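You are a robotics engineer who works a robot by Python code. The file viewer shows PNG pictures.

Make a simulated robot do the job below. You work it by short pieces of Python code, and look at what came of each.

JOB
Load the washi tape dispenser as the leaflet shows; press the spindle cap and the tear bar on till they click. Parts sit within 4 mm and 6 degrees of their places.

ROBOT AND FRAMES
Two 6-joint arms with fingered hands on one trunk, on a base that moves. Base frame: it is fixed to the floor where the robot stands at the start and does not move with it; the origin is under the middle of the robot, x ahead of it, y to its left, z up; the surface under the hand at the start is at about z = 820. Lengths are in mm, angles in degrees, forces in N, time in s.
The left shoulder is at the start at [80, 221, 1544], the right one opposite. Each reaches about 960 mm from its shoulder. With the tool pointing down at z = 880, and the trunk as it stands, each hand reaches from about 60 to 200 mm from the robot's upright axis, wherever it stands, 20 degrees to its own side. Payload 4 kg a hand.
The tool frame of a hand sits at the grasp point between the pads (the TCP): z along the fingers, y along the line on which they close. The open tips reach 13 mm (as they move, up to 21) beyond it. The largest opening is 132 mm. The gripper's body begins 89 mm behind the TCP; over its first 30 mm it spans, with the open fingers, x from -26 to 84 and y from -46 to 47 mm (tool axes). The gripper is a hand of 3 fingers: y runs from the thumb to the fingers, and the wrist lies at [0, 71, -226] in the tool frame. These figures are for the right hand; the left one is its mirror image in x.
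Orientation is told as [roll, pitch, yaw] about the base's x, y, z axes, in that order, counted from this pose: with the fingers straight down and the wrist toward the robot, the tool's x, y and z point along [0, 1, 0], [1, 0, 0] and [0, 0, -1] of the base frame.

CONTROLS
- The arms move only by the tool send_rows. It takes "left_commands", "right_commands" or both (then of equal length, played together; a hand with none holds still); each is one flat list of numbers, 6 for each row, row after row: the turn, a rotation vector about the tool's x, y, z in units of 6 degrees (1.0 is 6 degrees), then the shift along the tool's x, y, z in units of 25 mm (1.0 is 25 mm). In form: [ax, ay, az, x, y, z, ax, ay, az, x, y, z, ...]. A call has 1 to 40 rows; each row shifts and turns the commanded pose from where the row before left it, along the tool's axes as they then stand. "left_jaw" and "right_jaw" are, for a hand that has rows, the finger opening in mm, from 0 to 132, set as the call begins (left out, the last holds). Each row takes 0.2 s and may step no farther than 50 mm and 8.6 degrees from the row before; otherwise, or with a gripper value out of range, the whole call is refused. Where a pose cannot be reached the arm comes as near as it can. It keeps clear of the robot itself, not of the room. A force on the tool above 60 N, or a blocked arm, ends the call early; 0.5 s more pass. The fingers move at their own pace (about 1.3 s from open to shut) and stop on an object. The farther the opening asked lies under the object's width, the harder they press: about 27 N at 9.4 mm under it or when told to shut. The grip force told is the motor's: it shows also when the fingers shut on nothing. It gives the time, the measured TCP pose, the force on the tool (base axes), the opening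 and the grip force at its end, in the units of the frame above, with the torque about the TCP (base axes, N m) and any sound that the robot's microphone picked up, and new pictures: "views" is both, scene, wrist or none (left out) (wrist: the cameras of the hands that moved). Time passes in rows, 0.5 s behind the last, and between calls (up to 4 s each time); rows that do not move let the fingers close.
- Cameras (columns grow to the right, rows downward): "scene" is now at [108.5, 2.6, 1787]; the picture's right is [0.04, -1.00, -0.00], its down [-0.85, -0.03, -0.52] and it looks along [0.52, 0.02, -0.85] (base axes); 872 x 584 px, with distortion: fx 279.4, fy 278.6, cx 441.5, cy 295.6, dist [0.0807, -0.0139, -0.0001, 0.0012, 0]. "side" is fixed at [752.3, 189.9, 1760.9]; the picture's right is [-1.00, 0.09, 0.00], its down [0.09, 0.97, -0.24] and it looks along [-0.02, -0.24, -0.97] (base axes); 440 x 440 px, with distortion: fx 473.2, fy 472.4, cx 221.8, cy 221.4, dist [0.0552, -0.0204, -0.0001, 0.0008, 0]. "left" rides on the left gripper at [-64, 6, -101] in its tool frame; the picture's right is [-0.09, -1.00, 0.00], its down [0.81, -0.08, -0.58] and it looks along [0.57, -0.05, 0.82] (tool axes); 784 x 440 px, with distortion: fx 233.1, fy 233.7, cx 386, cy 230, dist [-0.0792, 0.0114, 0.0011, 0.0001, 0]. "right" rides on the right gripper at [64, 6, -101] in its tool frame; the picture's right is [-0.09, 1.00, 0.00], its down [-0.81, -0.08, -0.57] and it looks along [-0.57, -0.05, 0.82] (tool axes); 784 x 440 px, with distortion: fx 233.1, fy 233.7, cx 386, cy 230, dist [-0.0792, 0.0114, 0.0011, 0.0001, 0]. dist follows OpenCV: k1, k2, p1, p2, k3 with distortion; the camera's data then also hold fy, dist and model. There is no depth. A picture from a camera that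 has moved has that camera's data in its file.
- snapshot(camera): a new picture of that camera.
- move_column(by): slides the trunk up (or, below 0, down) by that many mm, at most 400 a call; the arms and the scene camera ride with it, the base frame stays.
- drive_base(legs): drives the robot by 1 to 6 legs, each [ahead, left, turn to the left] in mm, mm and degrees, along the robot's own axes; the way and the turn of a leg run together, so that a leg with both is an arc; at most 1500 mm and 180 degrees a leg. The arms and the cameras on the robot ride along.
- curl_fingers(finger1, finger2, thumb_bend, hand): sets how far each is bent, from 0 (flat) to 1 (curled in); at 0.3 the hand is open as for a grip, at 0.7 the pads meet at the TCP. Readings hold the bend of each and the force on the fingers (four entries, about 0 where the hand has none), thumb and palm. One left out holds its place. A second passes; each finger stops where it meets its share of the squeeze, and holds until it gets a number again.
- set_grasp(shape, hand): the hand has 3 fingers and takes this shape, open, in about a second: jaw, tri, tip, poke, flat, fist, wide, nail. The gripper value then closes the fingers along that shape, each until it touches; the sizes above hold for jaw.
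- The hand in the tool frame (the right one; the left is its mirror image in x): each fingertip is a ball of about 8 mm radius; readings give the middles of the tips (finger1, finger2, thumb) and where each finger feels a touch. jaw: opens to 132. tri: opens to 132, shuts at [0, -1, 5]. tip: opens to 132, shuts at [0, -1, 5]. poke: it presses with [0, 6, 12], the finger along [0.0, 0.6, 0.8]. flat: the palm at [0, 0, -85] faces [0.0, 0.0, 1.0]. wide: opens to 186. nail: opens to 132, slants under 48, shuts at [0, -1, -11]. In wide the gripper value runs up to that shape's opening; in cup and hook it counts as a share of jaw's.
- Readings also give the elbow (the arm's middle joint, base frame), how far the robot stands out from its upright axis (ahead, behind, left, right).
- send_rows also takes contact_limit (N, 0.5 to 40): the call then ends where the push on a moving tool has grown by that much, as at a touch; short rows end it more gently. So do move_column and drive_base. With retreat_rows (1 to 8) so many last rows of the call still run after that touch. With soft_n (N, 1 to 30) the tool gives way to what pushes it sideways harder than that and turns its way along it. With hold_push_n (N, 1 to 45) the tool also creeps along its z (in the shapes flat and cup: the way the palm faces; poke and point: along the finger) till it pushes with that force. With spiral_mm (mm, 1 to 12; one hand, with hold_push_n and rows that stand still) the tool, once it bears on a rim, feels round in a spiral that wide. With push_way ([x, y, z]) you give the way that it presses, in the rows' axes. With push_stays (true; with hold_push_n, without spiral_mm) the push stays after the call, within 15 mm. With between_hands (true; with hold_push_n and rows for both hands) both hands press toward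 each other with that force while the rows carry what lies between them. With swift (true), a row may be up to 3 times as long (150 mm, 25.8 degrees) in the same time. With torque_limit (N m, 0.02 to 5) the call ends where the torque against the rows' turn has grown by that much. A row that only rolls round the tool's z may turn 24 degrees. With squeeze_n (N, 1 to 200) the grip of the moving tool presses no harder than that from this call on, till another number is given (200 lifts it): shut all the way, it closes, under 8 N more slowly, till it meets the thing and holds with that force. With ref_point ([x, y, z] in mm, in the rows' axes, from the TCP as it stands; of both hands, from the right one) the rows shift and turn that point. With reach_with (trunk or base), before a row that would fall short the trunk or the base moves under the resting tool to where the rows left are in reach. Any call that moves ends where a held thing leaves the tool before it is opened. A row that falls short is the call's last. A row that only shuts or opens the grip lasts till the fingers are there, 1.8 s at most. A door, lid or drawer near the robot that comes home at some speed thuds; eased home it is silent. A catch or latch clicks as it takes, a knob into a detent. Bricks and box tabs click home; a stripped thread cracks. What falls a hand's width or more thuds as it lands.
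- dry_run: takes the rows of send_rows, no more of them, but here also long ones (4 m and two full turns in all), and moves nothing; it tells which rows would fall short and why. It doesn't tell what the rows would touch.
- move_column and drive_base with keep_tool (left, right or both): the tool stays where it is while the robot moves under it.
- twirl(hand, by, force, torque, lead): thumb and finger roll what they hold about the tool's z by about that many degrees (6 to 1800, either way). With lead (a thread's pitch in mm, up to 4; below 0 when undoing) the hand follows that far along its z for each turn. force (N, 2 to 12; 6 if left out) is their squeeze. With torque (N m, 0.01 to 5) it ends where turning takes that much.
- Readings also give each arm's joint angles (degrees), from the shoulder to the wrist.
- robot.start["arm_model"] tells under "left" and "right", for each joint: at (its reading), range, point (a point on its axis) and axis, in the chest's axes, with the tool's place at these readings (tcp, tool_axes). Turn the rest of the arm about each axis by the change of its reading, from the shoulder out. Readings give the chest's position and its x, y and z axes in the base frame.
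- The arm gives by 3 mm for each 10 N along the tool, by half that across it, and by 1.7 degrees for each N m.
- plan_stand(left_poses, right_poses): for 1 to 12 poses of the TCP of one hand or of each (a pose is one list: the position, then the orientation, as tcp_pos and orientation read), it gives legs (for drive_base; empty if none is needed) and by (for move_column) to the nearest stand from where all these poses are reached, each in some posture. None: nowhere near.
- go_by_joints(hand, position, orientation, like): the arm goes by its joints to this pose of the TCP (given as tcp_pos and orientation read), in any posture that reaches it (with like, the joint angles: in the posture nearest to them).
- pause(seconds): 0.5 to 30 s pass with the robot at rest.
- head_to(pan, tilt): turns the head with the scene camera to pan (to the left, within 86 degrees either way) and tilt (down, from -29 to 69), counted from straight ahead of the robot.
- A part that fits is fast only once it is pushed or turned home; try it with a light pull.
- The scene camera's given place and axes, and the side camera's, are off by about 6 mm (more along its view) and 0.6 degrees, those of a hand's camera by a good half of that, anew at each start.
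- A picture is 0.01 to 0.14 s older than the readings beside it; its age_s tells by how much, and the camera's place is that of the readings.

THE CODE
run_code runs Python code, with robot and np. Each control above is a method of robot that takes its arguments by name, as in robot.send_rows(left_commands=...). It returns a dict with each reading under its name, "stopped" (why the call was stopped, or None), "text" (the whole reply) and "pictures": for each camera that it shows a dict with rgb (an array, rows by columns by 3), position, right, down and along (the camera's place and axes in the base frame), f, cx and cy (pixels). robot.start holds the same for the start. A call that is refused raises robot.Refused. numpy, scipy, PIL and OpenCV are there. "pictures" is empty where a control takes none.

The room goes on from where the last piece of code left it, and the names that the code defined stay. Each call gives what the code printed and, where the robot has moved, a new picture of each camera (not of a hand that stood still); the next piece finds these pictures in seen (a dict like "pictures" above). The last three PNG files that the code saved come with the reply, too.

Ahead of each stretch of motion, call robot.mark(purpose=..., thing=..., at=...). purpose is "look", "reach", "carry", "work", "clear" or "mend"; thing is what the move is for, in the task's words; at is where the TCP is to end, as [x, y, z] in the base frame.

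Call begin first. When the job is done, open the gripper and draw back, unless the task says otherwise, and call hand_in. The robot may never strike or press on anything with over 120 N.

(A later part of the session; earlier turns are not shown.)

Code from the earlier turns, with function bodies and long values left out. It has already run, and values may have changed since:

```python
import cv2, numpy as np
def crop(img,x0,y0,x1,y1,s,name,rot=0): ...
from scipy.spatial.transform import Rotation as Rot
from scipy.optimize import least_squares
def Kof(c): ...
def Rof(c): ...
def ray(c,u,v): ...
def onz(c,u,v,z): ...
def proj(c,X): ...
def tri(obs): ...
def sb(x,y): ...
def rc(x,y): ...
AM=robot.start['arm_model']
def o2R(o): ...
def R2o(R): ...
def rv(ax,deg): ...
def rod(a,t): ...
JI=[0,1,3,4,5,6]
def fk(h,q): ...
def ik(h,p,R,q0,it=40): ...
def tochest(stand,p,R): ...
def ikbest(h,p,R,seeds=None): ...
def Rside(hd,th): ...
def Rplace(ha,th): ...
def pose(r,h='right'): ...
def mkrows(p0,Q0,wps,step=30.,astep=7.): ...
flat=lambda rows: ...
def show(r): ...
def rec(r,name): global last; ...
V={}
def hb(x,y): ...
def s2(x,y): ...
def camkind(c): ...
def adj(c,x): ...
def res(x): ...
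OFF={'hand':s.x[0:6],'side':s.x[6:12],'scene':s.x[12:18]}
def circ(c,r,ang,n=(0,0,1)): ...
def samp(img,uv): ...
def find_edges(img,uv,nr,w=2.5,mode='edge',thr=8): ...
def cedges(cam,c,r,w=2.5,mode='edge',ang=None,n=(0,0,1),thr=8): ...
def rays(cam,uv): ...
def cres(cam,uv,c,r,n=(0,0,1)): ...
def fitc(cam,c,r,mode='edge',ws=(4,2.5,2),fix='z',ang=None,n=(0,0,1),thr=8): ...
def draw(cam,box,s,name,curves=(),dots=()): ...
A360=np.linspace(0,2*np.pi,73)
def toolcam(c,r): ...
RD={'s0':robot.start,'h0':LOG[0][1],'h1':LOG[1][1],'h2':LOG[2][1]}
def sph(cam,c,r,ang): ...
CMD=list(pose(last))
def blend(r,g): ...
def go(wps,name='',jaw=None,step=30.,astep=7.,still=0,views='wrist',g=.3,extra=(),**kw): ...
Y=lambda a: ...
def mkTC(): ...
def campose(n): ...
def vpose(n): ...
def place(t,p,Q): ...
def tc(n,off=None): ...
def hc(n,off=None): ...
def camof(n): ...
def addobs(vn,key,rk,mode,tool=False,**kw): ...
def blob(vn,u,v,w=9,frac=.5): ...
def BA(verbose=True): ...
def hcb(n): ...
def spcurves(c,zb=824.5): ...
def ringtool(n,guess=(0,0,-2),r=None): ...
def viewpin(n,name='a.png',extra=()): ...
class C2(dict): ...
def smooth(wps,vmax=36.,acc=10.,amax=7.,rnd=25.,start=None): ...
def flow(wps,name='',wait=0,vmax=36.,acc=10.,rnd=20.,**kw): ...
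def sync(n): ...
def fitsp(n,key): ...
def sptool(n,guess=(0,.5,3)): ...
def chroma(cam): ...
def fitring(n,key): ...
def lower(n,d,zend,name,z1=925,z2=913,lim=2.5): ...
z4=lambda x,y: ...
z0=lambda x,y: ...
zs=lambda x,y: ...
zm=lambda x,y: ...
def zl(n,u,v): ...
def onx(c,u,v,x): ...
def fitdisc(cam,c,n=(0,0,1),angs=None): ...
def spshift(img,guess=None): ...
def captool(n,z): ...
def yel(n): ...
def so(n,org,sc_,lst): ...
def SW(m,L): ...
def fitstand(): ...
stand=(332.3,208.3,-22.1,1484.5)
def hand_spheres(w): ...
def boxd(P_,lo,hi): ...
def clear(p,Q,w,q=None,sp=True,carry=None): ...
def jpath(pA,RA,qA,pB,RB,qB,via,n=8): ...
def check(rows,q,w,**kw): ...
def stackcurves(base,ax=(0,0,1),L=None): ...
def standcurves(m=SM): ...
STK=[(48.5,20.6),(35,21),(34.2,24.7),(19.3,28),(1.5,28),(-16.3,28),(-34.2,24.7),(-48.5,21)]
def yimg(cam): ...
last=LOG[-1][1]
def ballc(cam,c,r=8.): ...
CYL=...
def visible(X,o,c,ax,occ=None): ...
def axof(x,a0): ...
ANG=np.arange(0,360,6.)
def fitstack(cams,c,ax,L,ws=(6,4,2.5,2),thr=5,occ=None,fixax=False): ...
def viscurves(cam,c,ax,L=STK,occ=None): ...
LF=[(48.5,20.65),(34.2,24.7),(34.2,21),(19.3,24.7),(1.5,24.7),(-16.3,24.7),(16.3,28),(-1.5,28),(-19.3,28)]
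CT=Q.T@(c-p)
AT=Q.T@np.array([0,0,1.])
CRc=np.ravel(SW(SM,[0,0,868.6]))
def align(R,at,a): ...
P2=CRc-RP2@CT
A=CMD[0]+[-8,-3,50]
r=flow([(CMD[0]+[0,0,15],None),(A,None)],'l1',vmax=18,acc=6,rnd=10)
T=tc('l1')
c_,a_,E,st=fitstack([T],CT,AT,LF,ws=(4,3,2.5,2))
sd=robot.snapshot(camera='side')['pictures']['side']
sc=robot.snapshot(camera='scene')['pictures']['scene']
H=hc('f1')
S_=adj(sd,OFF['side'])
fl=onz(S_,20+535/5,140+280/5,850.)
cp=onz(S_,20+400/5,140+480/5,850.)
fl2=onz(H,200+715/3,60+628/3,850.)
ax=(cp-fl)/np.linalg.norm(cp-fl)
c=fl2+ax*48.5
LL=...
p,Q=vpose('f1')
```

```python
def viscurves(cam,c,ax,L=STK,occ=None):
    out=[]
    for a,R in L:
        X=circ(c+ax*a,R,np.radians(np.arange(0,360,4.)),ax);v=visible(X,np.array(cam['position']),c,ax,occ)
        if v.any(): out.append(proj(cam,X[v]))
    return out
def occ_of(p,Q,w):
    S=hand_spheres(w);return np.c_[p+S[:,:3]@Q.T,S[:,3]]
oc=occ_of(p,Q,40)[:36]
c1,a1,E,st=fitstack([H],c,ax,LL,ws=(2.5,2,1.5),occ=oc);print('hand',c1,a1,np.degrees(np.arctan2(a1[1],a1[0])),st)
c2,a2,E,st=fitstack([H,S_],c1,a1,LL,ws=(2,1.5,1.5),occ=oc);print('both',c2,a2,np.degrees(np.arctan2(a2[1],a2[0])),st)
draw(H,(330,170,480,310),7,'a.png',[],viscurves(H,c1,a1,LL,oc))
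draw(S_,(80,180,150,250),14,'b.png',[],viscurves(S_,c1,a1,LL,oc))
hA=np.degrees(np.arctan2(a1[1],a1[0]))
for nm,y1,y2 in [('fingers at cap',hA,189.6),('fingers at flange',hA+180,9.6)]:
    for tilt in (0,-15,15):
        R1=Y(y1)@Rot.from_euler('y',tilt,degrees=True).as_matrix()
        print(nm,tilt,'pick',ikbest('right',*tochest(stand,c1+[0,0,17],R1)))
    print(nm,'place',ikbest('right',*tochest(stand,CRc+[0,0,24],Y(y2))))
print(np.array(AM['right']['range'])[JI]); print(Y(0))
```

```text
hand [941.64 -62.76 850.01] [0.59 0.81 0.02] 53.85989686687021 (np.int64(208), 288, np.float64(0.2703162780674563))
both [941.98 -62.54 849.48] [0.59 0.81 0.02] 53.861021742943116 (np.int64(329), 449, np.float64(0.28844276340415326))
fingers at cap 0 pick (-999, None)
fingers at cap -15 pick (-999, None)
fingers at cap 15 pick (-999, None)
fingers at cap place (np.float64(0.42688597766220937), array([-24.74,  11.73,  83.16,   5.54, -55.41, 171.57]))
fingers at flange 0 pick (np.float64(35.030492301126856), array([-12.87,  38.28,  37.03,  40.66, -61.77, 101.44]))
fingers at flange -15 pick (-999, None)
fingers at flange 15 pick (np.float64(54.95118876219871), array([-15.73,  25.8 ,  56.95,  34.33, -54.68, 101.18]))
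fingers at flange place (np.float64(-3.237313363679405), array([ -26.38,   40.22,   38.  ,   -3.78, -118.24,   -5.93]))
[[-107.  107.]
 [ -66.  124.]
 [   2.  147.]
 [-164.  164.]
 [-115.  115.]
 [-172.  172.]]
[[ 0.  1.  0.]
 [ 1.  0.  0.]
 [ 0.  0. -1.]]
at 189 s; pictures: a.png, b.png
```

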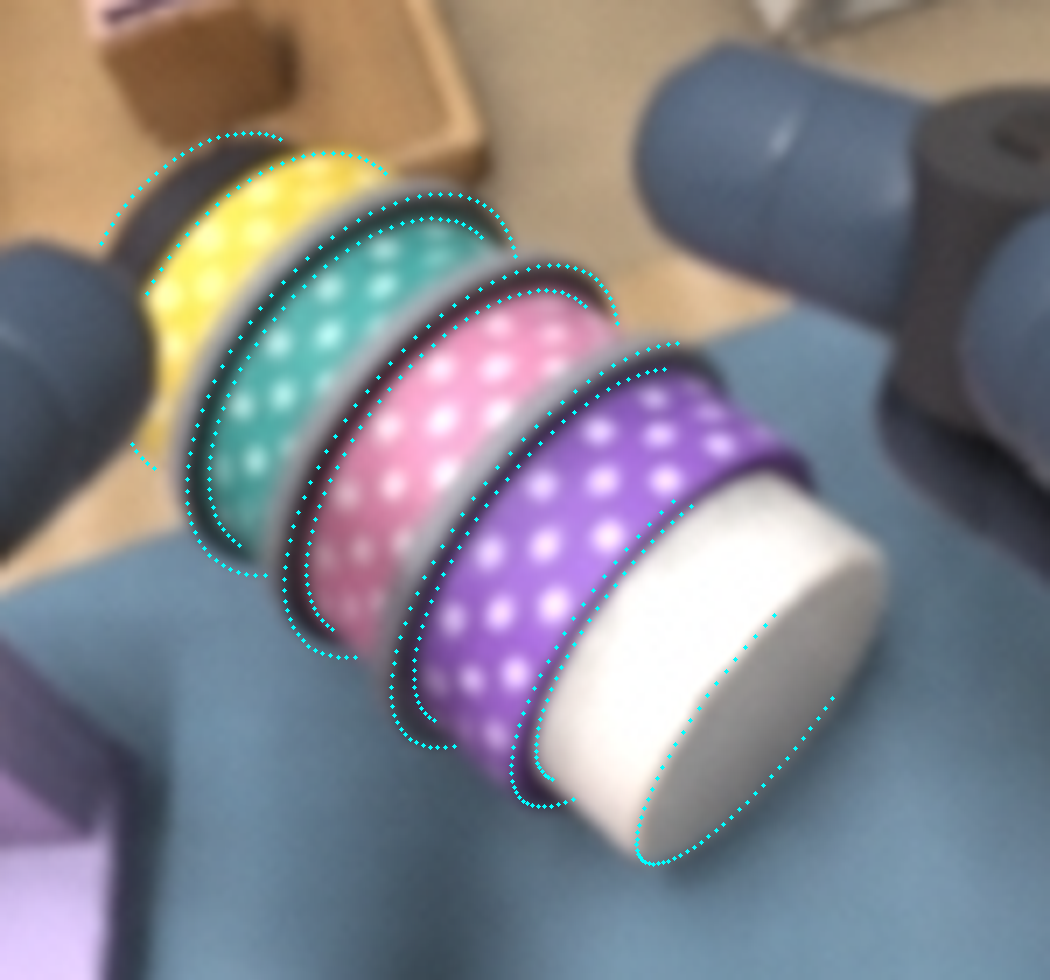

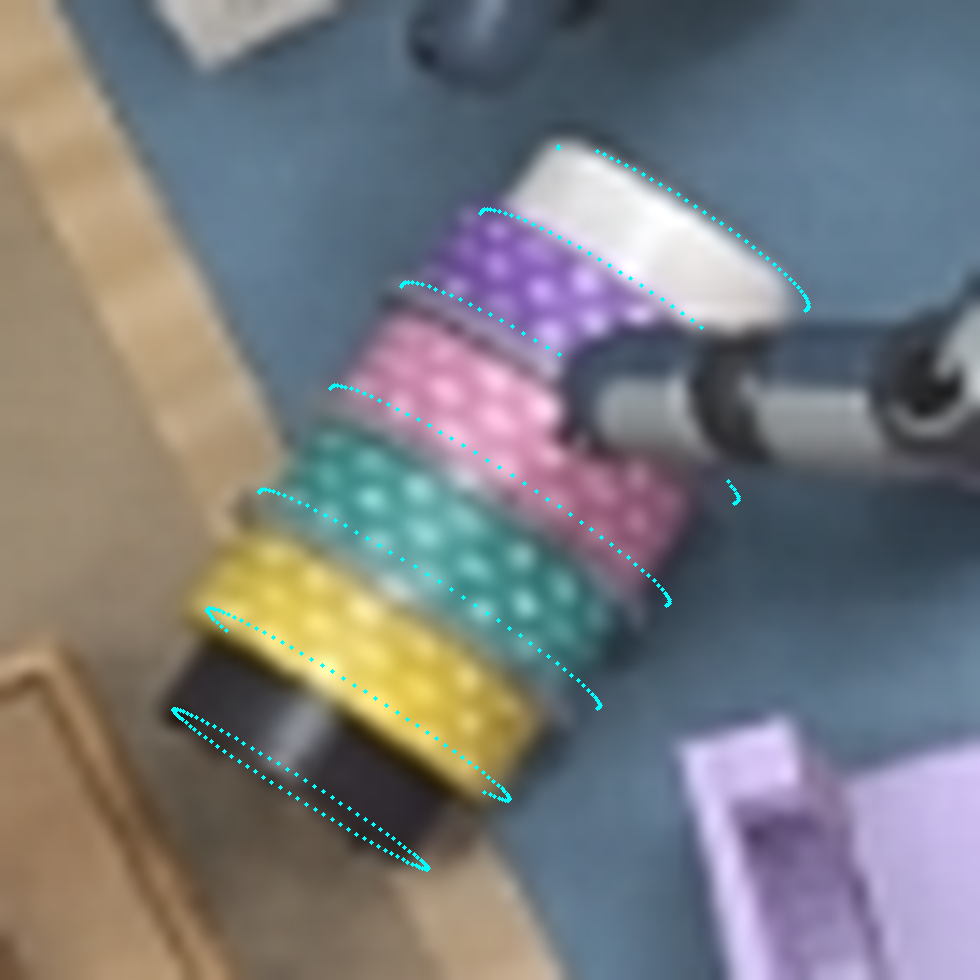

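```python
SC=np.array([941.9,-62.6,849.7]);hA=53.9
def Rt(yaw,t): return Y(yaw)@Rot.from_euler('y',t,degrees=True).as_matrix()
HH=12.5
def tcp_for(c,R,h=HH): return c-R[:,2]*(h+4.7)
print('q now',last['right_joint angles'])
for t in (-45,-35,-25,25,35,45):
    R=Rt(hA,t);P=tcp_for(SC,R)
    print('pick cap',t,np.round(R[:,2],2),ikbest('right',*tochest(stand,P,R)),ikbest('right',*tochest(stand,P-R[:,2]*45,R))[0])
for t in (-15,-10,-5,0,5,10,15):
    R=Rt(189.6,t);P=tcp_for(CRc+[0,0,7],R)
    print('place cap',t,np.round(R[:,2],2),[ (np.round(x[0]),round(x[2].min(),1)) for x in [ik('right',*tochest(stand,P+[0,0,dz],R),[-25,12,83,5,-55,170]) for dz in (0,45)]])
for dz in (0,30,60,90):
    st2=(stand[0],stand[1],stand[2],stand[3]+dz)
    R=Y(9.6);P=tcp_for(CRc+[0,0,7],R)
    print('place flange',dz,[ (np.round(x[0]),x[1],round(x[2].min(),1)) for x in [ik('right',*tochest(st2,P+[0,0,d_],R),[-26,40,38,-4,-118,-6]) for d_ in (0,45)]])
```

```text
q now [1.7, 11.8, 0.0, 62.7, 82.7, -77.2, 8.4]
pick cap -45 [ 0.57 -0.42 -0.71] (np.float64(30.3480761478384), array([-35.31,  33.11,  33.27, -56.32, -84.65,  -8.21])) 21.497049983892452
pick cap -35 [ 0.46 -0.34 -0.82] (np.float64(28.589500219323426), array([-32.77,  35.72,  33.68, -49.51, -86.41, -19.08])) 18.943723427371367
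pick cap -25 [ 0.34 -0.25 -0.91] (np.float64(23.559634874518167), array([-30.14,  42.19,  25.56, -43.37, -86.46, -26.45])) 16.790436175675495
pick cap 25 [-0.34  0.25 -0.91] (-999, None) -999
pick cap 35 [-0.46  0.34 -0.82] (-999, None) -999
pick cap 45 [-0.57  0.42 -0.71] (-999, None) -999
place cap -15 [-0.04  0.26 -0.97] [(array([-17.,  14.,  79.,  25., -58., 164.]), np.float64(7.7)), (array([-17.,  14.,  87.,  23., -65., 168.]), np.float64(4.3))]
place cap -10 [-0.03  0.17 -0.98] [(array([-20.,  13.,  81.,  19., -57., 167.]), np.float64(5.4)), (array([-20.,  13.,  88.,  17., -64., 169.]), np.float64(2.8))]
place cap -5 [-0.01  0.09 -1.  ] [(array([-22.,  12.,  82.,  12., -56., 169.]), np.float64(2.9)), (array([-22.,  13.,  89.,  11., -63., 171.]), np.float64(1.2))]
place cap 0 [ 0.  0. -1.] [(array([-25.,  12.,  83.,   6., -55., 172.]), np.float64(0.4)), (array([-25.,  12.,  90.,   5., -63., 172.]), np.float64(-0.4))]
place cap 5 [ 0.01 -0.09 -1.  ] [(array([-27.,  11.,  83.,  -1., -55., 174.]), np.float64(-2.2)), (array([-27.,  12.,  91.,  -1., -62., 174.]), np.float64(-2.1))]
place cap 10 [ 0.03 -0.17 -0.98] [(array([-30.,  11.,  83.,  -8., -54., 177.]), np.float64(-5.0)), (array([-30.,  11.,  90.,  -7., -62., 176.]), np.float64(-3.8))]
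place cap 15 [ 0.04 -0.26 -0.97] [(array([-33.,  11.,  83., -15., -54., 180.]), np.float64(-7.9)), (array([-33.,  11.,  90., -14., -61., 178.]), np.float64(-5.7))]
place flange 0 [(array([ -26.,   40.,   38.,   -4., -118.,   -6.]), np.True_, np.float64(-3.3)), (array([ -26.,   37.,   51.,   -4., -128.,   -7.]), np.True_, np.float64(-13.2))]
place flange 30 [(array([ -26.,   46.,   22.,   -3., -108.,   -5.]), np.True_, np.float64(7.4)), (array([ -26.,   39.,   43.,   -4., -122.,   -6.]), np.True_, np.float64(-7.0))]
place flange 60 [(array([-26.,  57.,  -6.,  -3., -91.,  -4.]), np.False_, np.float64(-8.3)), (array([ -26.,   42.,   32.,   -4., -114.,   -6.]), np.True_, np.float64(1.1))]
place flange 90 [(array([-26.,  56.,  -8.,  -3., -87.,  -4.]), np.False_, np.float64(-9.8)), (array([-26.,  53.,   6.,  -3., -98.,  -5.]), np.False_, np.float64(3.8))]
at 189 s; pictures: none, as the robot has not moved
```

```python
sync('l1')
print(CMD[0],R2o(CMD[1]))
RK=Rt(hA,-28);GK=tcp_for(SC,RK)
q=np.array(last['right_joint angles'])[JI]
aK=np.array([np.cos(np.radians(hA)),np.sin(np.radians(hA)),0])
def clear2(p,Q,w):
    S=hand_spheres(w);X=p+S[:,:3]@Q.T;P=X-SC;a=P@aK;rr=np.linalg.norm(P-a[:,None]*aK,axis=1)
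    dd=min((np.hypot(np.maximum(np.maximum(lo-a,a-hi),0),np.maximum(rr-R,0))-S[:,3]).min() for lo,hi,R in CYL)
    o=clear(p,Q,w,sp=False);o['sp']=dd
    lh=np.array([[1089,137,954],[1040,160,920],[1140,115,980],[1100,135,1060],[1080,140,1150]]);o['left']=(np.linalg.norm(X[:,None]-lh[None],axis=2).min(1)-S[:,3]-40).min()
    return {k:round(v) for k,v in o.items()}
HV=GK-RK[:,2]*50
w,qa,qb=jpath(CMD[0],CMD[1],q,HV,RK,[-31,38,35,-46,-92,-24],[(905,-78,945),(905,-50,945)])
W=w+[(GK,RK)]
rows=smooth(W,32,9,amax=7.8,rnd=15);print(len(rows),qa,qb)
qq=q
for i,(p,Q,_) in enumerate(rows):
    qq,ok,m=ik('right',*tochest(stand,p,Q),qq);print(i,np.round(p),np.round(R2o(Q)),ok,np.round(qq),round(m.min()),clear2(p,Q,118))
d_=robot.dry_run(right_commands=flat(mkrows(CMD[0],CMD[1],rows,30,8.5)));print(d_['text'])
```

```text
[910.13 -80.91 922.89] [ 67.45   9.8  -78.23]
25 [  2.12  12.82  60.73  82.64 -77.62   7.79] [-32.62  30.29  53.66 -45.18 -98.61 -34.17]
0 [910. -81. 924.] [ 67.   8. -77.] True [  2.  13.  61.  81. -79.   8.] 36 {'leaf': 46, 'table': 48, 'stand': 42, 'sp': 40, 'left': 176}
1 [910. -80. 925.] [ 66.   5. -75.] True [  2.  14.  62.  77. -80.   8.] 35 {'leaf': 48, 'table': 53, 'stand': 40, 'sp': 44, 'left': 178}
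2 [909. -80. 927.] [ 64.   0. -71.] True [  2.  14.  64.  72. -83.   7.] 32 {'leaf': 51, 'table': 61, 'stand': 37, 'sp': 50, 'left': 181}
3 [909. -79. 930.] [ 62.  -5. -66.] True [  2.  15.  65.  66. -86.   6.] 29 {'leaf': 55, 'table': 68, 'stand': 34, 'sp': 57, 'left': 186}
4 [908. -77. 932.] [ 59. -10. -61.] True [  1.  16.  66.  60. -89.   5.] 26 {'leaf': 60, 'table': 64, 'stand': 32, 'sp': 64, 'left': 191}
5 [908. -76. 934.] [ 56. -15. -55.] True [  0.  18.  68.  54. -92.   3.] 23 {'leaf': 66, 'table': 60, 'stand': 31, 'sp': 66, 'left': 197}
6 [907. -74. 935.] [ 52. -19. -49.] True [ -1.  19.  69.  48. -95.   1.] 20 {'leaf': 72, 'table': 56, 'stand': 32, 'sp': 65, 'left': 203}
7 [907. -72. 936.] [ 48. -23. -43.] True [ -2.  20.  69.  43. -97.  -1.] 18 {'leaf': 79, 'table': 53, 'stand': 33, 'sp': 64, 'left': 209}
8 [907. -70. 937.] [ 43. -27. -35.] True [  -4.   21.   70.   37. -100.   -4.] 15 {'leaf': 86, 'table': 50, 'stand': 36, 'sp': 62, 'left': 216}
9 [907. -68. 938.] [ 37. -29. -28.] True [  -5.   22.   70.   31. -102.   -7.] 13 {'leaf': 94, 'table': 48, 'stand': 35, 'sp': 61, 'left': 206}
10 [907. -66. 938.] [ 31. -31. -20.] True [  -7.   23.   71.   25. -104.  -10.] 11 {'leaf': 102, 'table': 46, 'stand': 34, 'sp': 60, 'left': 197}
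11 [907. -64. 938.] [ 25. -32. -11.] True [  -9.   24.   71.   19. -105.  -13.] 10 {'leaf': 110, 'table': 44, 'stand': 35, 'sp': 59, 'left': 187}
12 [907. -62. 937.] [ 18. -32.  -3.] True [ -11.   25.   71.   13. -106.  -17.] 9 {'leaf': 118, 'table': 43, 'stand': 37, 'sp': 57, 'left': 178}
13 [908. -59. 936.] [ 12. -32.   6.] True [ -13.   25.   70.    7. -107.  -20.] 8 {'leaf': 125, 'table': 43, 'stand': 41, 'sp': 55, 'left': 169}
14 [908. -57. 934.] [  5. -30.  14.] True [ -15.   26.   70.    0. -107.  -23.] 8 {'leaf': 128, 'table': 43, 'stand': 45, 'sp': 53, 'left': 161}
15 [909. -55. 932.] [ -1. -28.  21.] True [ -18.   27.   69.   -6. -107.  -26.] 8 {'leaf': 123, 'table': 43, 'stand': 50, 'sp': 50, 'left': 152}
16 [910. -53. 930.] [ -7. -24.  29.] True [ -20.   27.   68.  -13. -106.  -29.] 9 {'leaf': 118, 'table': 44, 'stand': 56, 'sp': 48, 'left': 144}
17 [911. -50. 927.] [-12. -21.  35.] True [ -23.   28.   66.  -19. -105.  -31.] 10 {'leaf': 114, 'table': 45, 'stand': 62, 'sp': 45, 'left': 136}
18 [912. -49. 923.] [-16. -16.  41.] True [ -25.   28.   64.  -26. -104.  -33.] 11 {'leaf': 109, 'table': 47, 'stand': 64, 'sp': 43, 'left': 130}
19 [913. -47. 919.] [-20. -11.  46.] True [ -28.   29.   62.  -32. -102.  -34.] 13 {'leaf': 106, 'table': 48, 'stand': 56, 'sp': 41, 'left': 126}
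20 [915. -45. 914.] [-24.  -6.  50.] True [ -30.   29.   58.  -38. -101.  -35.] 14 {'leaf': 102, 'table': 50, 'stand': 47, 'sp': 39, 'left': 120}
21 [917. -45. 907.] [-27.  -1.  53.] True [-32.  30.  53. -44. -98. -34.] 17 {'leaf': 98, 'table': 45, 'stand': 40, 'sp': 35, 'left': 117}
22 [926. -51. 888.] [-28.   0.  54.] True [-32.  34.  44. -45. -94. -31.] 21 {'leaf': 81, 'table': 24, 'stand': 39, 'sp': 18, 'left': 117}
23 [932. -55. 873.] [-28.   0.  54.] True [-31.  37.  35. -45. -90. -27.] 25 {'leaf': 68, 'table': 9, 'stand': 37, 'sp': 10, 'left': 117}
24 [935. -58. 865.] [-28.   0.  54.] True [-31.  40.  29. -45. -87. -25.] 27 {'leaf': 61, 'table': 1, 'stand': 34, 'sp': 10, 'left': 118}
every row is in reach
right fingertips at the last pose, as now bent (base frame): [[944.0, -33.0, 853.0], [972.0, -30.0, 865.0], [922.0, -80.0, 861.0]]
at 189 s; pictures: scene, side
```

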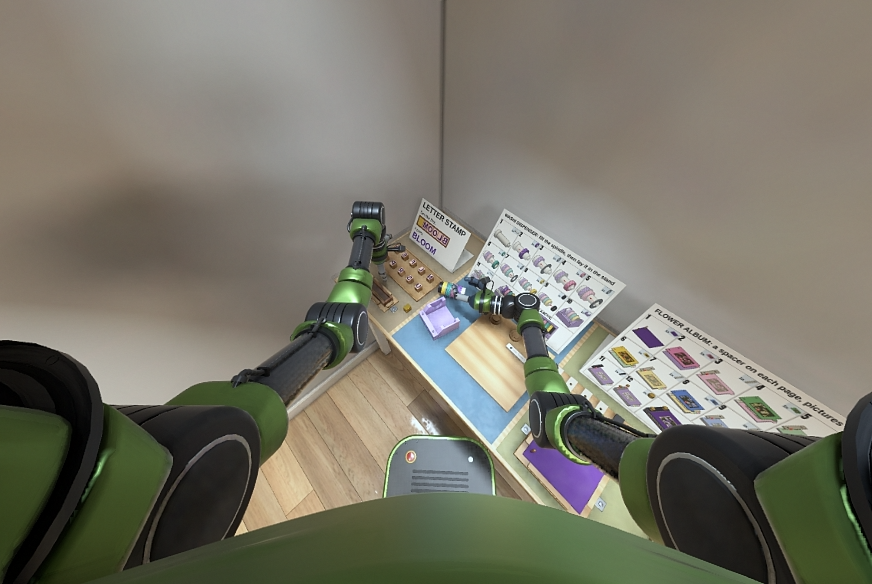

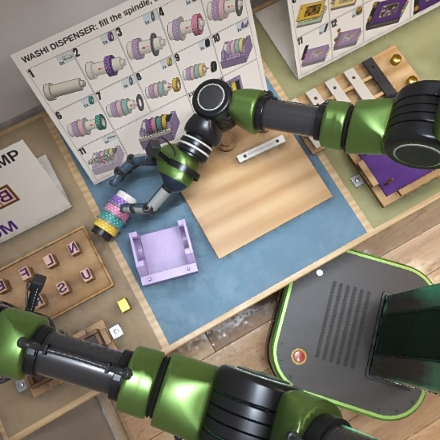

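```python
robot.mark(purpose='mend',thing='loaded spindle',at=GK.tolist())
W=w+[(GK-RK[:,2]*24,RK)]
r=go(smooth(W,32,9,amax=7.8,rnd=15),'k1',jaw=118,astep=8.5)
H=hc('k1');p,Q=vpose('k1');oc=occ_of(p,Q,118)[:36]
LM=[(-48.5,20),(-34.2,24.7),(-34.2,21),(-19.3,24.7),(-16.3,24.7),(-19.3,28),(-16.3,28),(-1.5,28),(1.5,28),(16.3,28),(19.3,28),(16.3,24.7),(19.3,24.7),(34.2,24.7),(34.2,21),(48.5,20)]
draw(H,(220,90,560,330),3.5,'a.png',[],viscurves(H,SC,aK,LM,oc))
```

```text
t 195.1 stop None | pos [927.6, -49.9, 885.2] ori [-27.9, 0.1, 54.0] F [0.6, -0.1, -1.3] T [0.01, -0.03, -0.01] w 118.6 gf 0.1
  tips [[11.9, 66.7, 5.7], [-12.2, 67.1, 5.9], [-0.5, -67.6, 5.2]] ff [0.0, 0.0, 0.0, 0.0, 0.1, 0.1] q [-32.2, 33.3, 0.0, 45.1, -45.0, -94.3, -30.3] chest [335.8, 202.9, 1484.9]
  + right joints allow a turn about the tool's z of : [220.0, -120.0]
  err [ 1.33  1.3  -0.88] [-0.02  0.14  0.1 ]
at 195 s; pictures: scene, right, side, a.png
```

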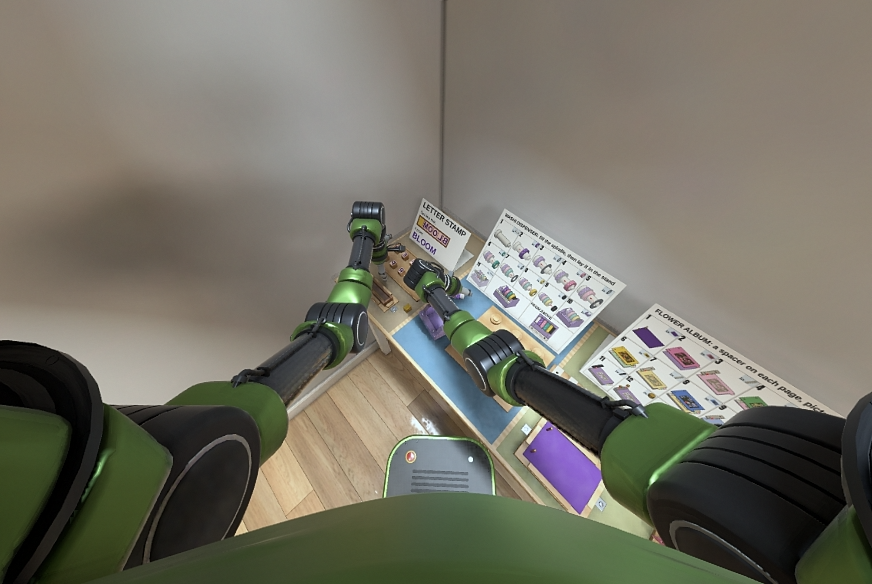

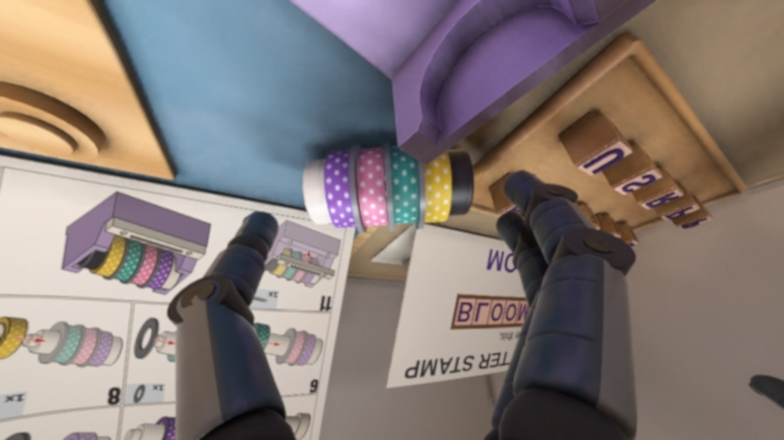

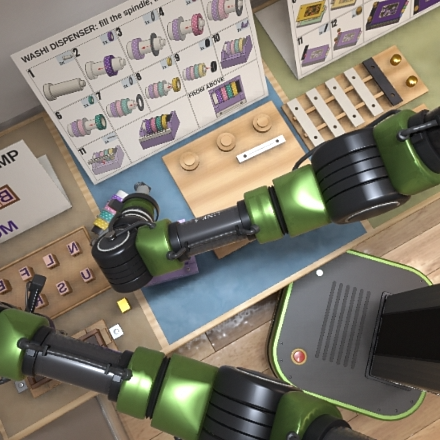

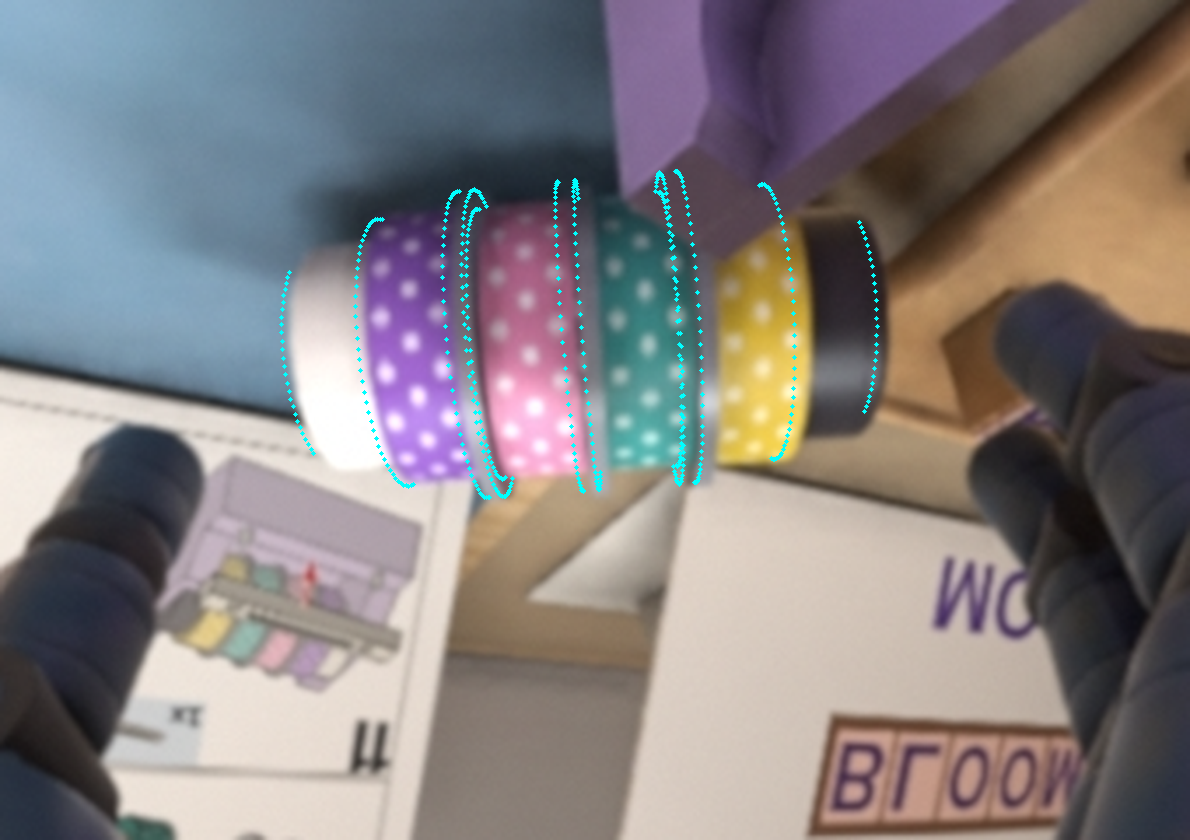

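```python
def sil(cam,c,ax,a,R,sg):
    P=c+np.outer(a,ax);v=np.array(cam['position'])-P;v-=np.outer(v@ax,ax);D=np.linalg.norm(v,axis=1)[:,None];v=v/D
    return P+R*(v*R/D+sg*np.cross(ax,v)*np.sqrt(1-(R/D)**2))
def silres(cam,uv,c,ax,R):
    d=rays(cam,uv);n=np.cross(d,ax);n/=np.linalg.norm(n,axis=1)[:,None];e=c-cam['position']
    return (np.abs(n@e)-R)/np.linalg.norm(e)*cam['f']
def siledges(cam,c,ax,a,R,sg,w,thr=5):
    X=sil(cam,c,ax,a,R,sg);uv=proj(cam,X);n=proj(cam,sil(cam,c,ax,a,R+.5,sg))-uv;n/=np.linalg.norm(n,axis=1)[:,None]
    return find_edges(cam['rgb'],uv,n,w,'edge',thr)
def fitends(cam,c,ax,ws=(5,3,2),Lh=None,occ=None,SL=None,show=None,box=None,s=6):
    c=np.array(c,float);ax=np.array(ax,float);L=48.5 if Lh is None else Lh
    SL=SL or [(np.linspace(37,46,8),21,1),(np.linspace(37,46,8),21,-1),(np.linspace(-46,-38,8),21,1),(np.linspace(-46,-38,8),21,-1)]
    for w in ws:
        E=[(R,siledges(cam,c,ax,a,R,sg,w)) for a,R,sg in SL];E=[e for e in E if len(e[1])]
        F=[]
        for sg in (1,-1):
            X=circ(c+ax*sg*(L-.5),20.5,np.radians(ANG),ax);v=np.array(cam['position'])-c;v-=ax*(v@ax);v/=np.linalg.norm(v)
            vs=((X-c)@v>8)
            if occ is not None: vs&=visible(X,np.array(cam['position']),c,ax,occ)
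            if vs.sum()>1:
                uv=cedges(cam,c+ax*sg*(L-.5),20.5,w,'edge',ANG[vs],ax,5)
                if len(uv): F.append((sg,uv))
        def f(x):
            A=axof(x[3:5]/50,ax);l=x[5] if Lh is None else Lh
            return np.concatenate([silres(cam,uv,x[:3],A,R) for R,uv in E]+[cres(cam,uv,x[:3]+A*sg*(l-.5),20.5,A) for sg,uv in F])
        so=least_squares(f,np.r_[c,0,0,L],loss='cauchy',f_scale=.3);c=so.x[:3];ax=axof(so.x[3:5]/50,ax);L=so.x[5] if Lh is None else Lh
    k=np.abs(so.fun)<.6
    if show: draw(cam,box,s,show,[circ(c+ax*sg*(L-.5),20.5,A360,ax) for sg in (1,-1)]+[sil(cam,c,ax,np.array([-48.,48]),21,sg) for sg in (1,-1)],[e[1] for e in E+F])
    return c,ax,L,(k.sum(),len(k),round(np.sqrt(np.mean(so.fun[k]**2)),2))
for Lh in (None,48.5):
    c,ax,L,st=fitends(H,SC+aK*1.5,aK,Lh=Lh,show='a.png',box=(290,130,490,240))
    print(c,ax,np.degrees(np.arctan2(ax[1],ax[0])),L,st,'tool',Q.T@(c-p),Q.T@ax)
```

```text
[945.76 -63.57 847.53] [ 0.62  0.79 -0.01] 51.821675219315196 50.622704260720155 (np.int64(61), 74, np.float64(0.22)) tool [-2.36  0.18 44.09] [-0.03  1.    0.02]
[942.27 -60.83 850.83] [ 0.61  0.8  -0.01] 52.687790880787695 48.5 (np.int64(62), 73, np.float64(0.3)) tool [ 0.01  0.34 39.09] [-0.02  1.    0.02]
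at 195 s; pictures: a.png
```

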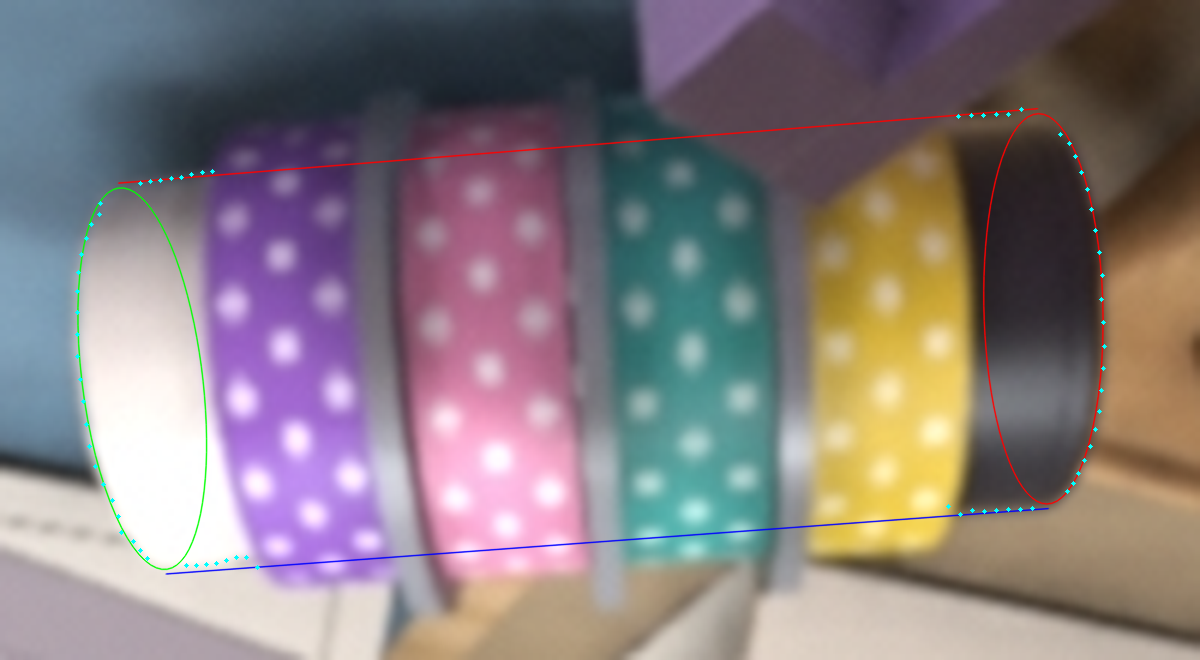

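```python
SC=np.array([943.1,-61.5,849.9]);hA=53.2;aK=np.array([np.cos(np.radians(hA)),np.sin(np.radians(hA)),0])
RK=Rt(hA,-28);GK=SC-RK[:,2]*(12.5+5.4)
p,Q=vpose('k1');tgt=CMD[0]+(GK-p);print(GK,tgt)
robot.mark(purpose='mend',thing='loaded spindle',at=GK.tolist())
r=go([(CMD[0]+(tgt-CMD[0])*.45,RK),(CMD[0]+(tgt-CMD[0])*.85,RK),(tgt,RK)],'k2')
T=tc('k2');c,ax,L,st=fitends(T,[0,0,18],[0,1,0],Lh=49.,ws=(6,4,2),show='a.png',box=(270,130,510,290),s=5);print(c,ax,st)
if abs(c[0])<2.5 and 15<c[2]<20.5:
    r=go([],'g13',jaw=80,squeeze_n=16,still=3);print(r.get('right_touch'))
    T=tc('g13');c,ax,L,st=fitends(T,c,ax,Lh=49.,ws=(4,3,2),show='b.png',box=(270,130,510,290),s=5);print(c,ax,st)
```

```text
[936.37 -56.47 865.7 ] [935.73 -56.98 866.14]
t 196.0 stop None | pos [937.0, -57.0, 865.0] ori [-27.8, 0.2, 53.4] F [0.2, -0.4, -0.1] T [0.0, 0.0, 0.01] w 118.6 gf 0.1
  tips [[11.9, 66.7, 5.7], [-12.2, 67.1, 5.9], [-0.5, -67.6, 5.2]] ff [0.1, 0.0, 0.0, 0.1, 0.1, 0.0] q [-31.5, 39.1, 0.0, 31.2, -45.0, -88.5, -24.8] chest [335.9, 202.9, 1484.9]
  + right joints allow a turn about the tool's z of : [210.0, -120.0]
  err [ 1.27 -0.02 -1.14] [-0.04  0.28  0.2 ]
[ 0.91 -0.49 17.63] [-0.  1. -0.] (np.int64(48), 64, np.float64(0.23))
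t 202.5 stop None | pos [935.6, -57.4, 865.4] ori [-27.8, 0.3, 53.5] F [0.0, 0.4, -1.2] T [-0.01, 0.03, -0.01] w 94.7 gf 17.1
  tips [[11.8, 55.7, 4.6], [-11.9, 53.8, 6.0], [-0.2, -56.4, 5.0]] ff [7.9, 7.3, 0.1, 0.0, 15.3, 0.1] q [-31.4, 38.8, 0.0, 31.8, -45.0, -88.6, -25.1] chest [336.0, 202.8, 1484.9]
  + left_mean force : [0.02, 0.03, 0.12]
  + right_mean force : [0.06, 0.04, -0.52]
  + right_touch : [[12.0, 48.3, 5.0], [-10.8, 48.9, 5.5], [0.2, -50.5, 4.1]]
  + right joints allow a turn about the tool's z of : [210.0, -120.0]
  err [-0.51 -0.42 -0.4 ] [-0.11  0.26  0.24]
[[12.0, 48.3, 5.0], [-10.8, 48.9, 5.5], [0.2, -50.5, 4.1]]
[ 1.   -1.36 17.61] [-0.  1.  0.] (np.int64(46), 61, np.float64(0.27))
at 202 s; pictures: scene, right, side, a.png, b.png
```

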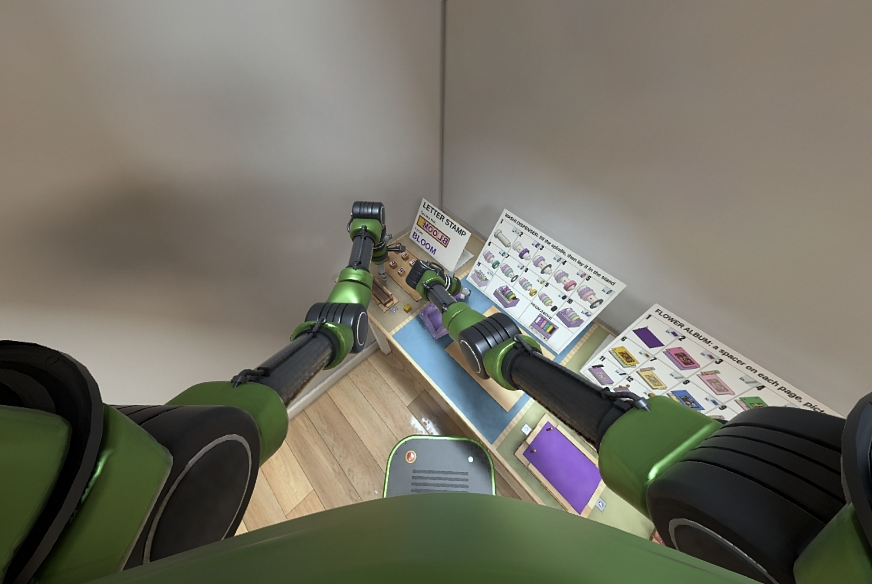

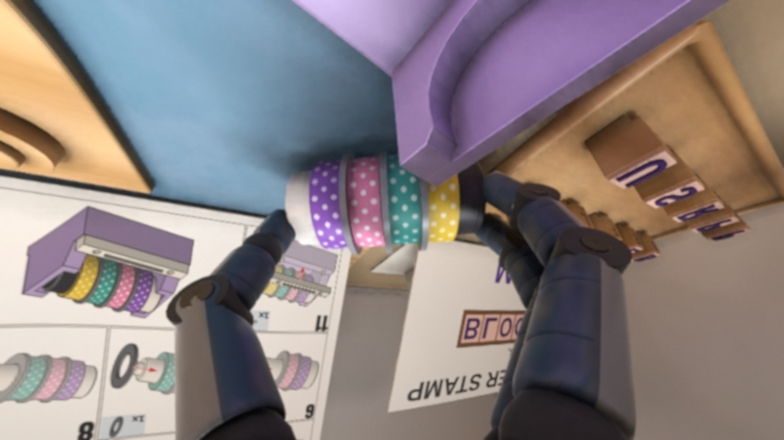

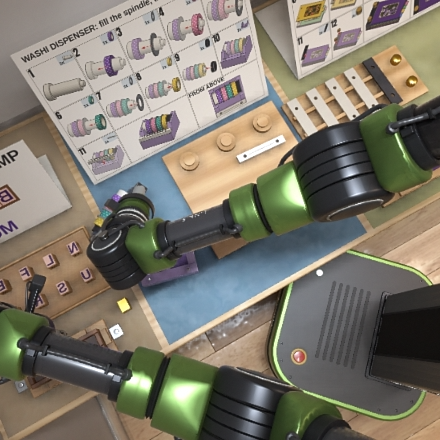

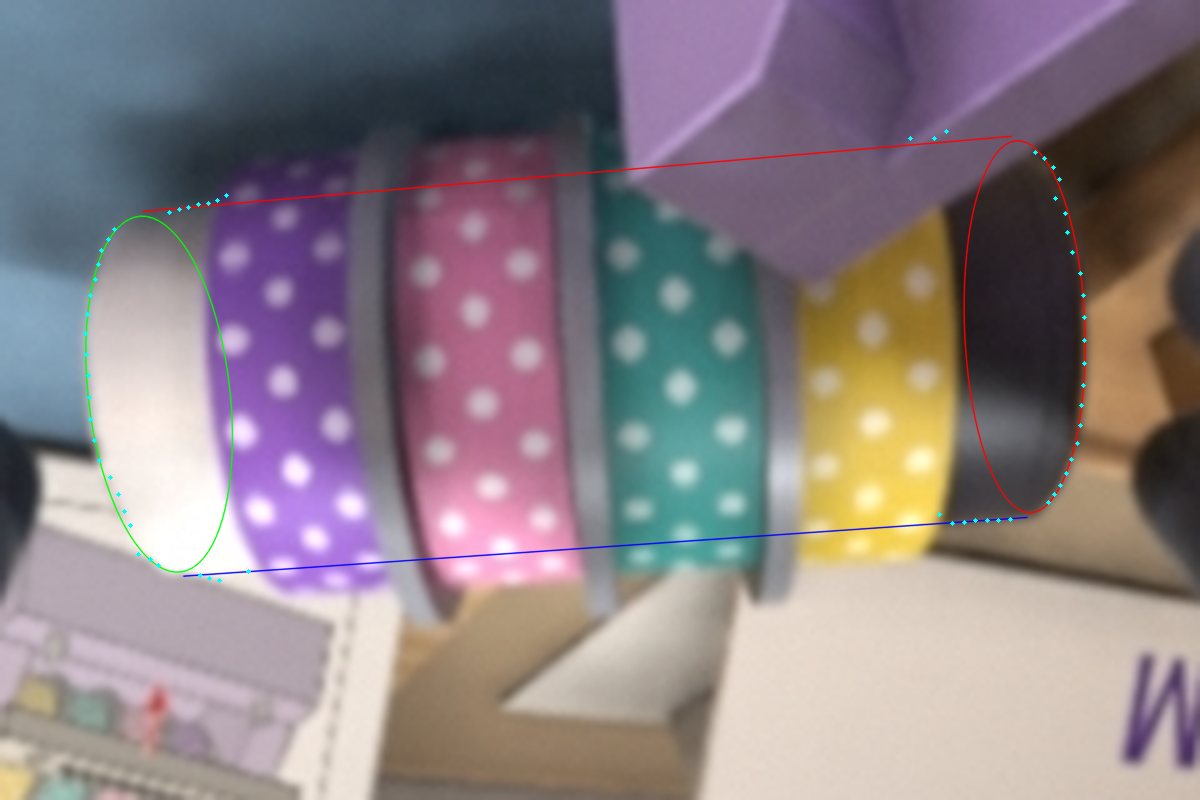

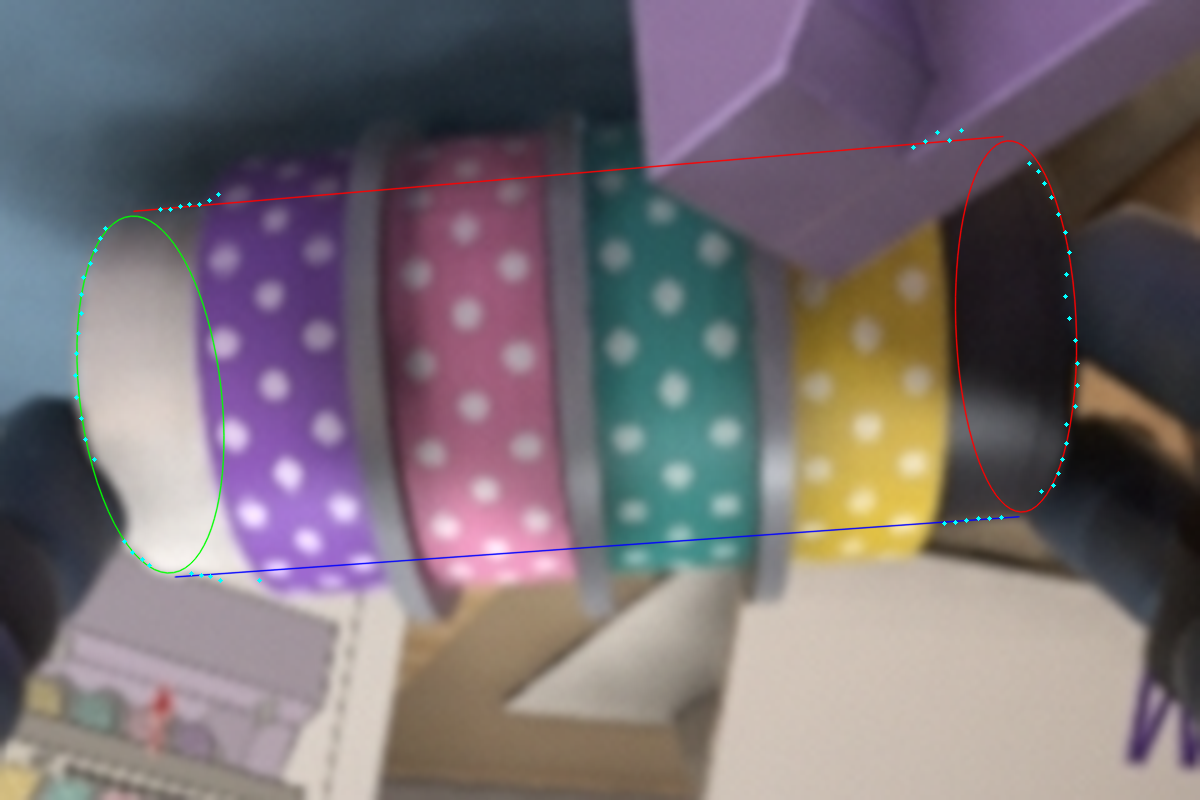

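```python
CT=np.array([1.0,-1.3,17.6]);RL=Rt(189.6,-8);PL=CRc-RL@CT;print(PL,R2o(RL))
q=np.array(last['right_joint angles'])[JI]
carry=np.array([np.r_[CT+[0,a,0],R] for a,R in [(28,25),(17,28),(0,28),(-17,28),(-28,25)]]+[np.r_[CT+[x,a,z],8] for a in (-42,42) for x,z in [(13,0),(-13,0),(0,13),(9,9),(-9,9)]])
A=CMD[0]+[-6,0,52]
w,qa,qb=jpath(A,CMD[1],q,PL+[0,0,58],RL,[-20,13,88,17,-64,169],[(915,-50,955),(852,0,962)])
W=[(CMD[0]+[0,0,15],None),(A,None)]+w+[(PL+[0,0,43],RL)]
rows=smooth(W,28,7,amax=7.,rnd=14);print(len(rows),qa,qb)
qq=check(rows,q,97,sp=False,carry=carry)
d_=robot.dry_run(right_commands=flat(mkrows(CMD[0],CMD[1],rows+[(PL+[0,0,9],RL)],30,8.5)));print(d_['text'])
```

```text
[849.62   4.87 886.17] [  -8.     0.  -170.4]
40 [-31.1   32.84  50.84 -45.39 -97.87 -34.76] [-20.66  12.72  90.03  14.65 -64.84 170.25]
0 [936. -57. 873.] [-28.   0.  53.] True [-31.  39.  32. -45. -89. -26.] 26 {'leaf': 56, 'table': -16, 'stand': 23}
1 [935. -57. 886.] [-28.   0.  53.] True [-31.  37.  39. -45. -92. -29.] 23 {'leaf': 63, 'table': -3, 'stand': 22}
2 [932. -57. 907.] [-28.   0.  53.] True [-31.  34.  47. -45. -96. -33.] 19 {'leaf': 74, 'table': 18, 'stand': 21}
3 [929. -56. 920.] [-30.  -3.  51.] True [-31.  31.  54. -44. -98. -32.] 17 {'leaf': 82, 'table': 30, 'stand': 24}
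4 [927. -55. 923.] [-33.  -7.  47.] True [-31.  29.  58. -42. -99. -26.] 16 {'leaf': 85, 'table': 32, 'stand': 27}
5 [925. -54. 926.] [-35. -12.  43.] True [-31.  27.  62. -41. -99. -20.] 16 {'leaf': 88, 'table': 34, 'stand': 28}
6 [923. -53. 929.] [-38. -17.  39.] True [-32.  25.  65. -39. -98. -13.] 17 {'leaf': 92, 'table': 36, 'stand': 29}
7 [921. -52. 931.] [-39. -22.  35.] True [-32.  23.  67. -37. -98.  -7.] 17 {'leaf': 95, 'table': 37, 'stand': 30}
8 [919. -50. 934.] [-40. -27.  31.] True [-33.  22.  69. -35. -98.  -0.] 17 {'leaf': 99, 'table': 37, 'stand': 29}
9 [916. -48. 936.] [-41. -32.  26.] True [-33.  21.  71. -33. -97.   7.] 18 {'leaf': 103, 'table': 37, 'stand': 27}
10 [913. -47. 938.] [-41. -37.  21.] True [-34.  20.  72. -31. -96.  14.] 19 {'leaf': 107, 'table': 38, 'stand': 26}
11 [911. -45. 940.] [-40. -41.  16.] True [-34.  19.  73. -30. -95.  21.] 20 {'leaf': 111, 'table': 39, 'stand': 24}
12 [908. -42. 942.] [-38. -46.   9.] True [-35.  18.  74. -28. -94.  28.] 21 {'leaf': 115, 'table': 39, 'stand': 21}
13 [905. -40. 944.] [-35. -50.   2.] True [-35.  18.  74. -26. -94.  35.] 21 {'leaf': 119, 'table': 40, 'stand': 17}
14 [902. -38. 945.] [-31. -54.  -7.] True [-36.  18.  75. -25. -92.  42.] 23 {'leaf': 123, 'table': 41, 'stand': 14}
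15 [899. -36. 947.] [-25. -57. -16.] True [-36.  17.  75. -23. -91.  49.] 24 {'leaf': 127, 'table': 42, 'stand': 13}
16 [896. -33. 948.] [-18. -59. -28.] True [-37.  17.  76. -22. -90.  56.] 25 {'leaf': 131, 'table': 43, 'stand': 12}
17 [893. -31. 949.] [-10. -60. -40.] True [-37.  17.  76. -20. -89.  63.] 26 {'leaf': 135, 'table': 43, 'stand': 11}
18 [889. -29. 950.] [ -2. -60. -53.] True [-37.  17.  76. -19. -88.  70.] 27 {'leaf': 138, 'table': 44, 'stand': 11}
19 [886. -26. 951.] [  7. -59. -66.] True [-38.  18.  77. -18. -86.  76.] 29 {'leaf': 141, 'table': 45, 'stand': 12}
20 [883. -24. 952.] [ 13. -57. -77.] True [-38.  18.  77. -16. -85.  83.] 30 {'leaf': 144, 'table': 46, 'stand': 12}
21 [880. -22. 952.] [ 18. -54. -87.] True [-38.  18.  77. -15. -84.  89.] 31 {'leaf': 146, 'table': 47, 'stand': 13}
22 [877. -19. 953.] [ 22. -51. -95.] True [-37.  18.  78. -14. -83.  95.] 32 {'leaf': 149, 'table': 49, 'stand': 14}
23 [874. -17. 953.] [  25.  -47. -103.] True [-37.  18.  78. -12. -82. 101.] 33 {'leaf': 152, 'table': 50, 'stand': 15}
24 [872. -15. 953.] [  27.  -43. -110.] True [-37.  18.  79. -11. -81. 107.] 34 {'leaf': 155, 'table': 51, 'stand': 16}
25 [869. -12. 953.] [  27.  -39. -115.] True [-36.  18.  80.  -9. -80. 112.] 35 {'leaf': 158, 'table': 52, 'stand': 17}
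26 [866. -10. 953.] [  27.  -34. -121.] True [-36.  18.  81.  -8. -79. 118.] 36 {'leaf': 160, 'table': 53, 'stand': 18}
27 [864.  -8. 953.] [  26.  -30. -126.] True [-35.  18.  82.  -6. -78. 123.] 37 {'leaf': 163, 'table': 54, 'stand': 20}
28 [861.  -6. 953.] [  25.  -26. -131.] True [-34.  18.  83.  -5. -77. 129.] 38 {'leaf': 167, 'table': 56, 'stand': 21}
29 [860.  -5. 952.] [  22.  -22. -135.] True [-33.  18.  84.  -3. -76. 134.] 38 {'leaf': 169, 'table': 56, 'stand': 22}
30 [858.  -3. 951.] [  20.  -18. -139.] True [-32.  17.  85.  -1. -75. 139.] 33 {'leaf': 172, 'table': 57, 'stand': 23}
31 [856.  -1. 951.] [  17.  -15. -144.] True [-30.  17.  86.   1. -74. 144.] 28 {'leaf': 175, 'table': 57, 'stand': 24}
32 [854.   0. 950.] [  14.  -11. -148.] True [-29.  16.  87.   3. -72. 149.] 23 {'leaf': 178, 'table': 57, 'stand': 24}
33 [853.   1. 949.] [  10.   -8. -152.] True [-27.  16.  88.   5. -71. 153.] 19 {'leaf': 180, 'table': 57, 'stand': 24}
34 [852.   2. 948.] [   6.   -6. -157.] True [-26.  15.  89.   7. -70. 158.] 14 {'leaf': 181, 'table': 56, 'stand': 24}
35 [851.   3. 947.] [   1.   -3. -161.] True [-24.  14.  89.  10. -68. 162.] 10 {'leaf': 181, 'table': 55, 'stand': 24}
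36 [850.   4. 945.] [  -3.   -1. -166.] True [-22.  14.  90.  12. -67. 166.] 6 {'leaf': 182, 'table': 54, 'stand': 23}
37 [850.   5. 943.] [  -7.   -0. -169.] True [-21.  13.  90.  14. -65. 169.] 3 {'leaf': 176, 'table': 52, 'stand': 22}
38 [850.   5. 936.] [  -8.    0. -170.] True [-21.  13.  89.  15. -64. 170.] 2 {'leaf': 171, 'table': 46, 'stand': 15}
39 [850.   5. 929.] [  -8.    0. -170.] True [-21.  12.  88.  15. -62. 170.] 2 {'leaf': 168, 'table': 39, 'stand': 9}
Traceback (most recent call last):
  File "code111", line 9, in <module>
    d_=robot.dry_run(right_commands=flat(mkrows(CMD[0],CMD[1],rows+[(PL+[0,0,9],RL)],30,8.5)));print(d_['text'])
Refused: commands must be a list of 6 to 240 entries
at 202 s; pictures: none, as the robot has not moved
```

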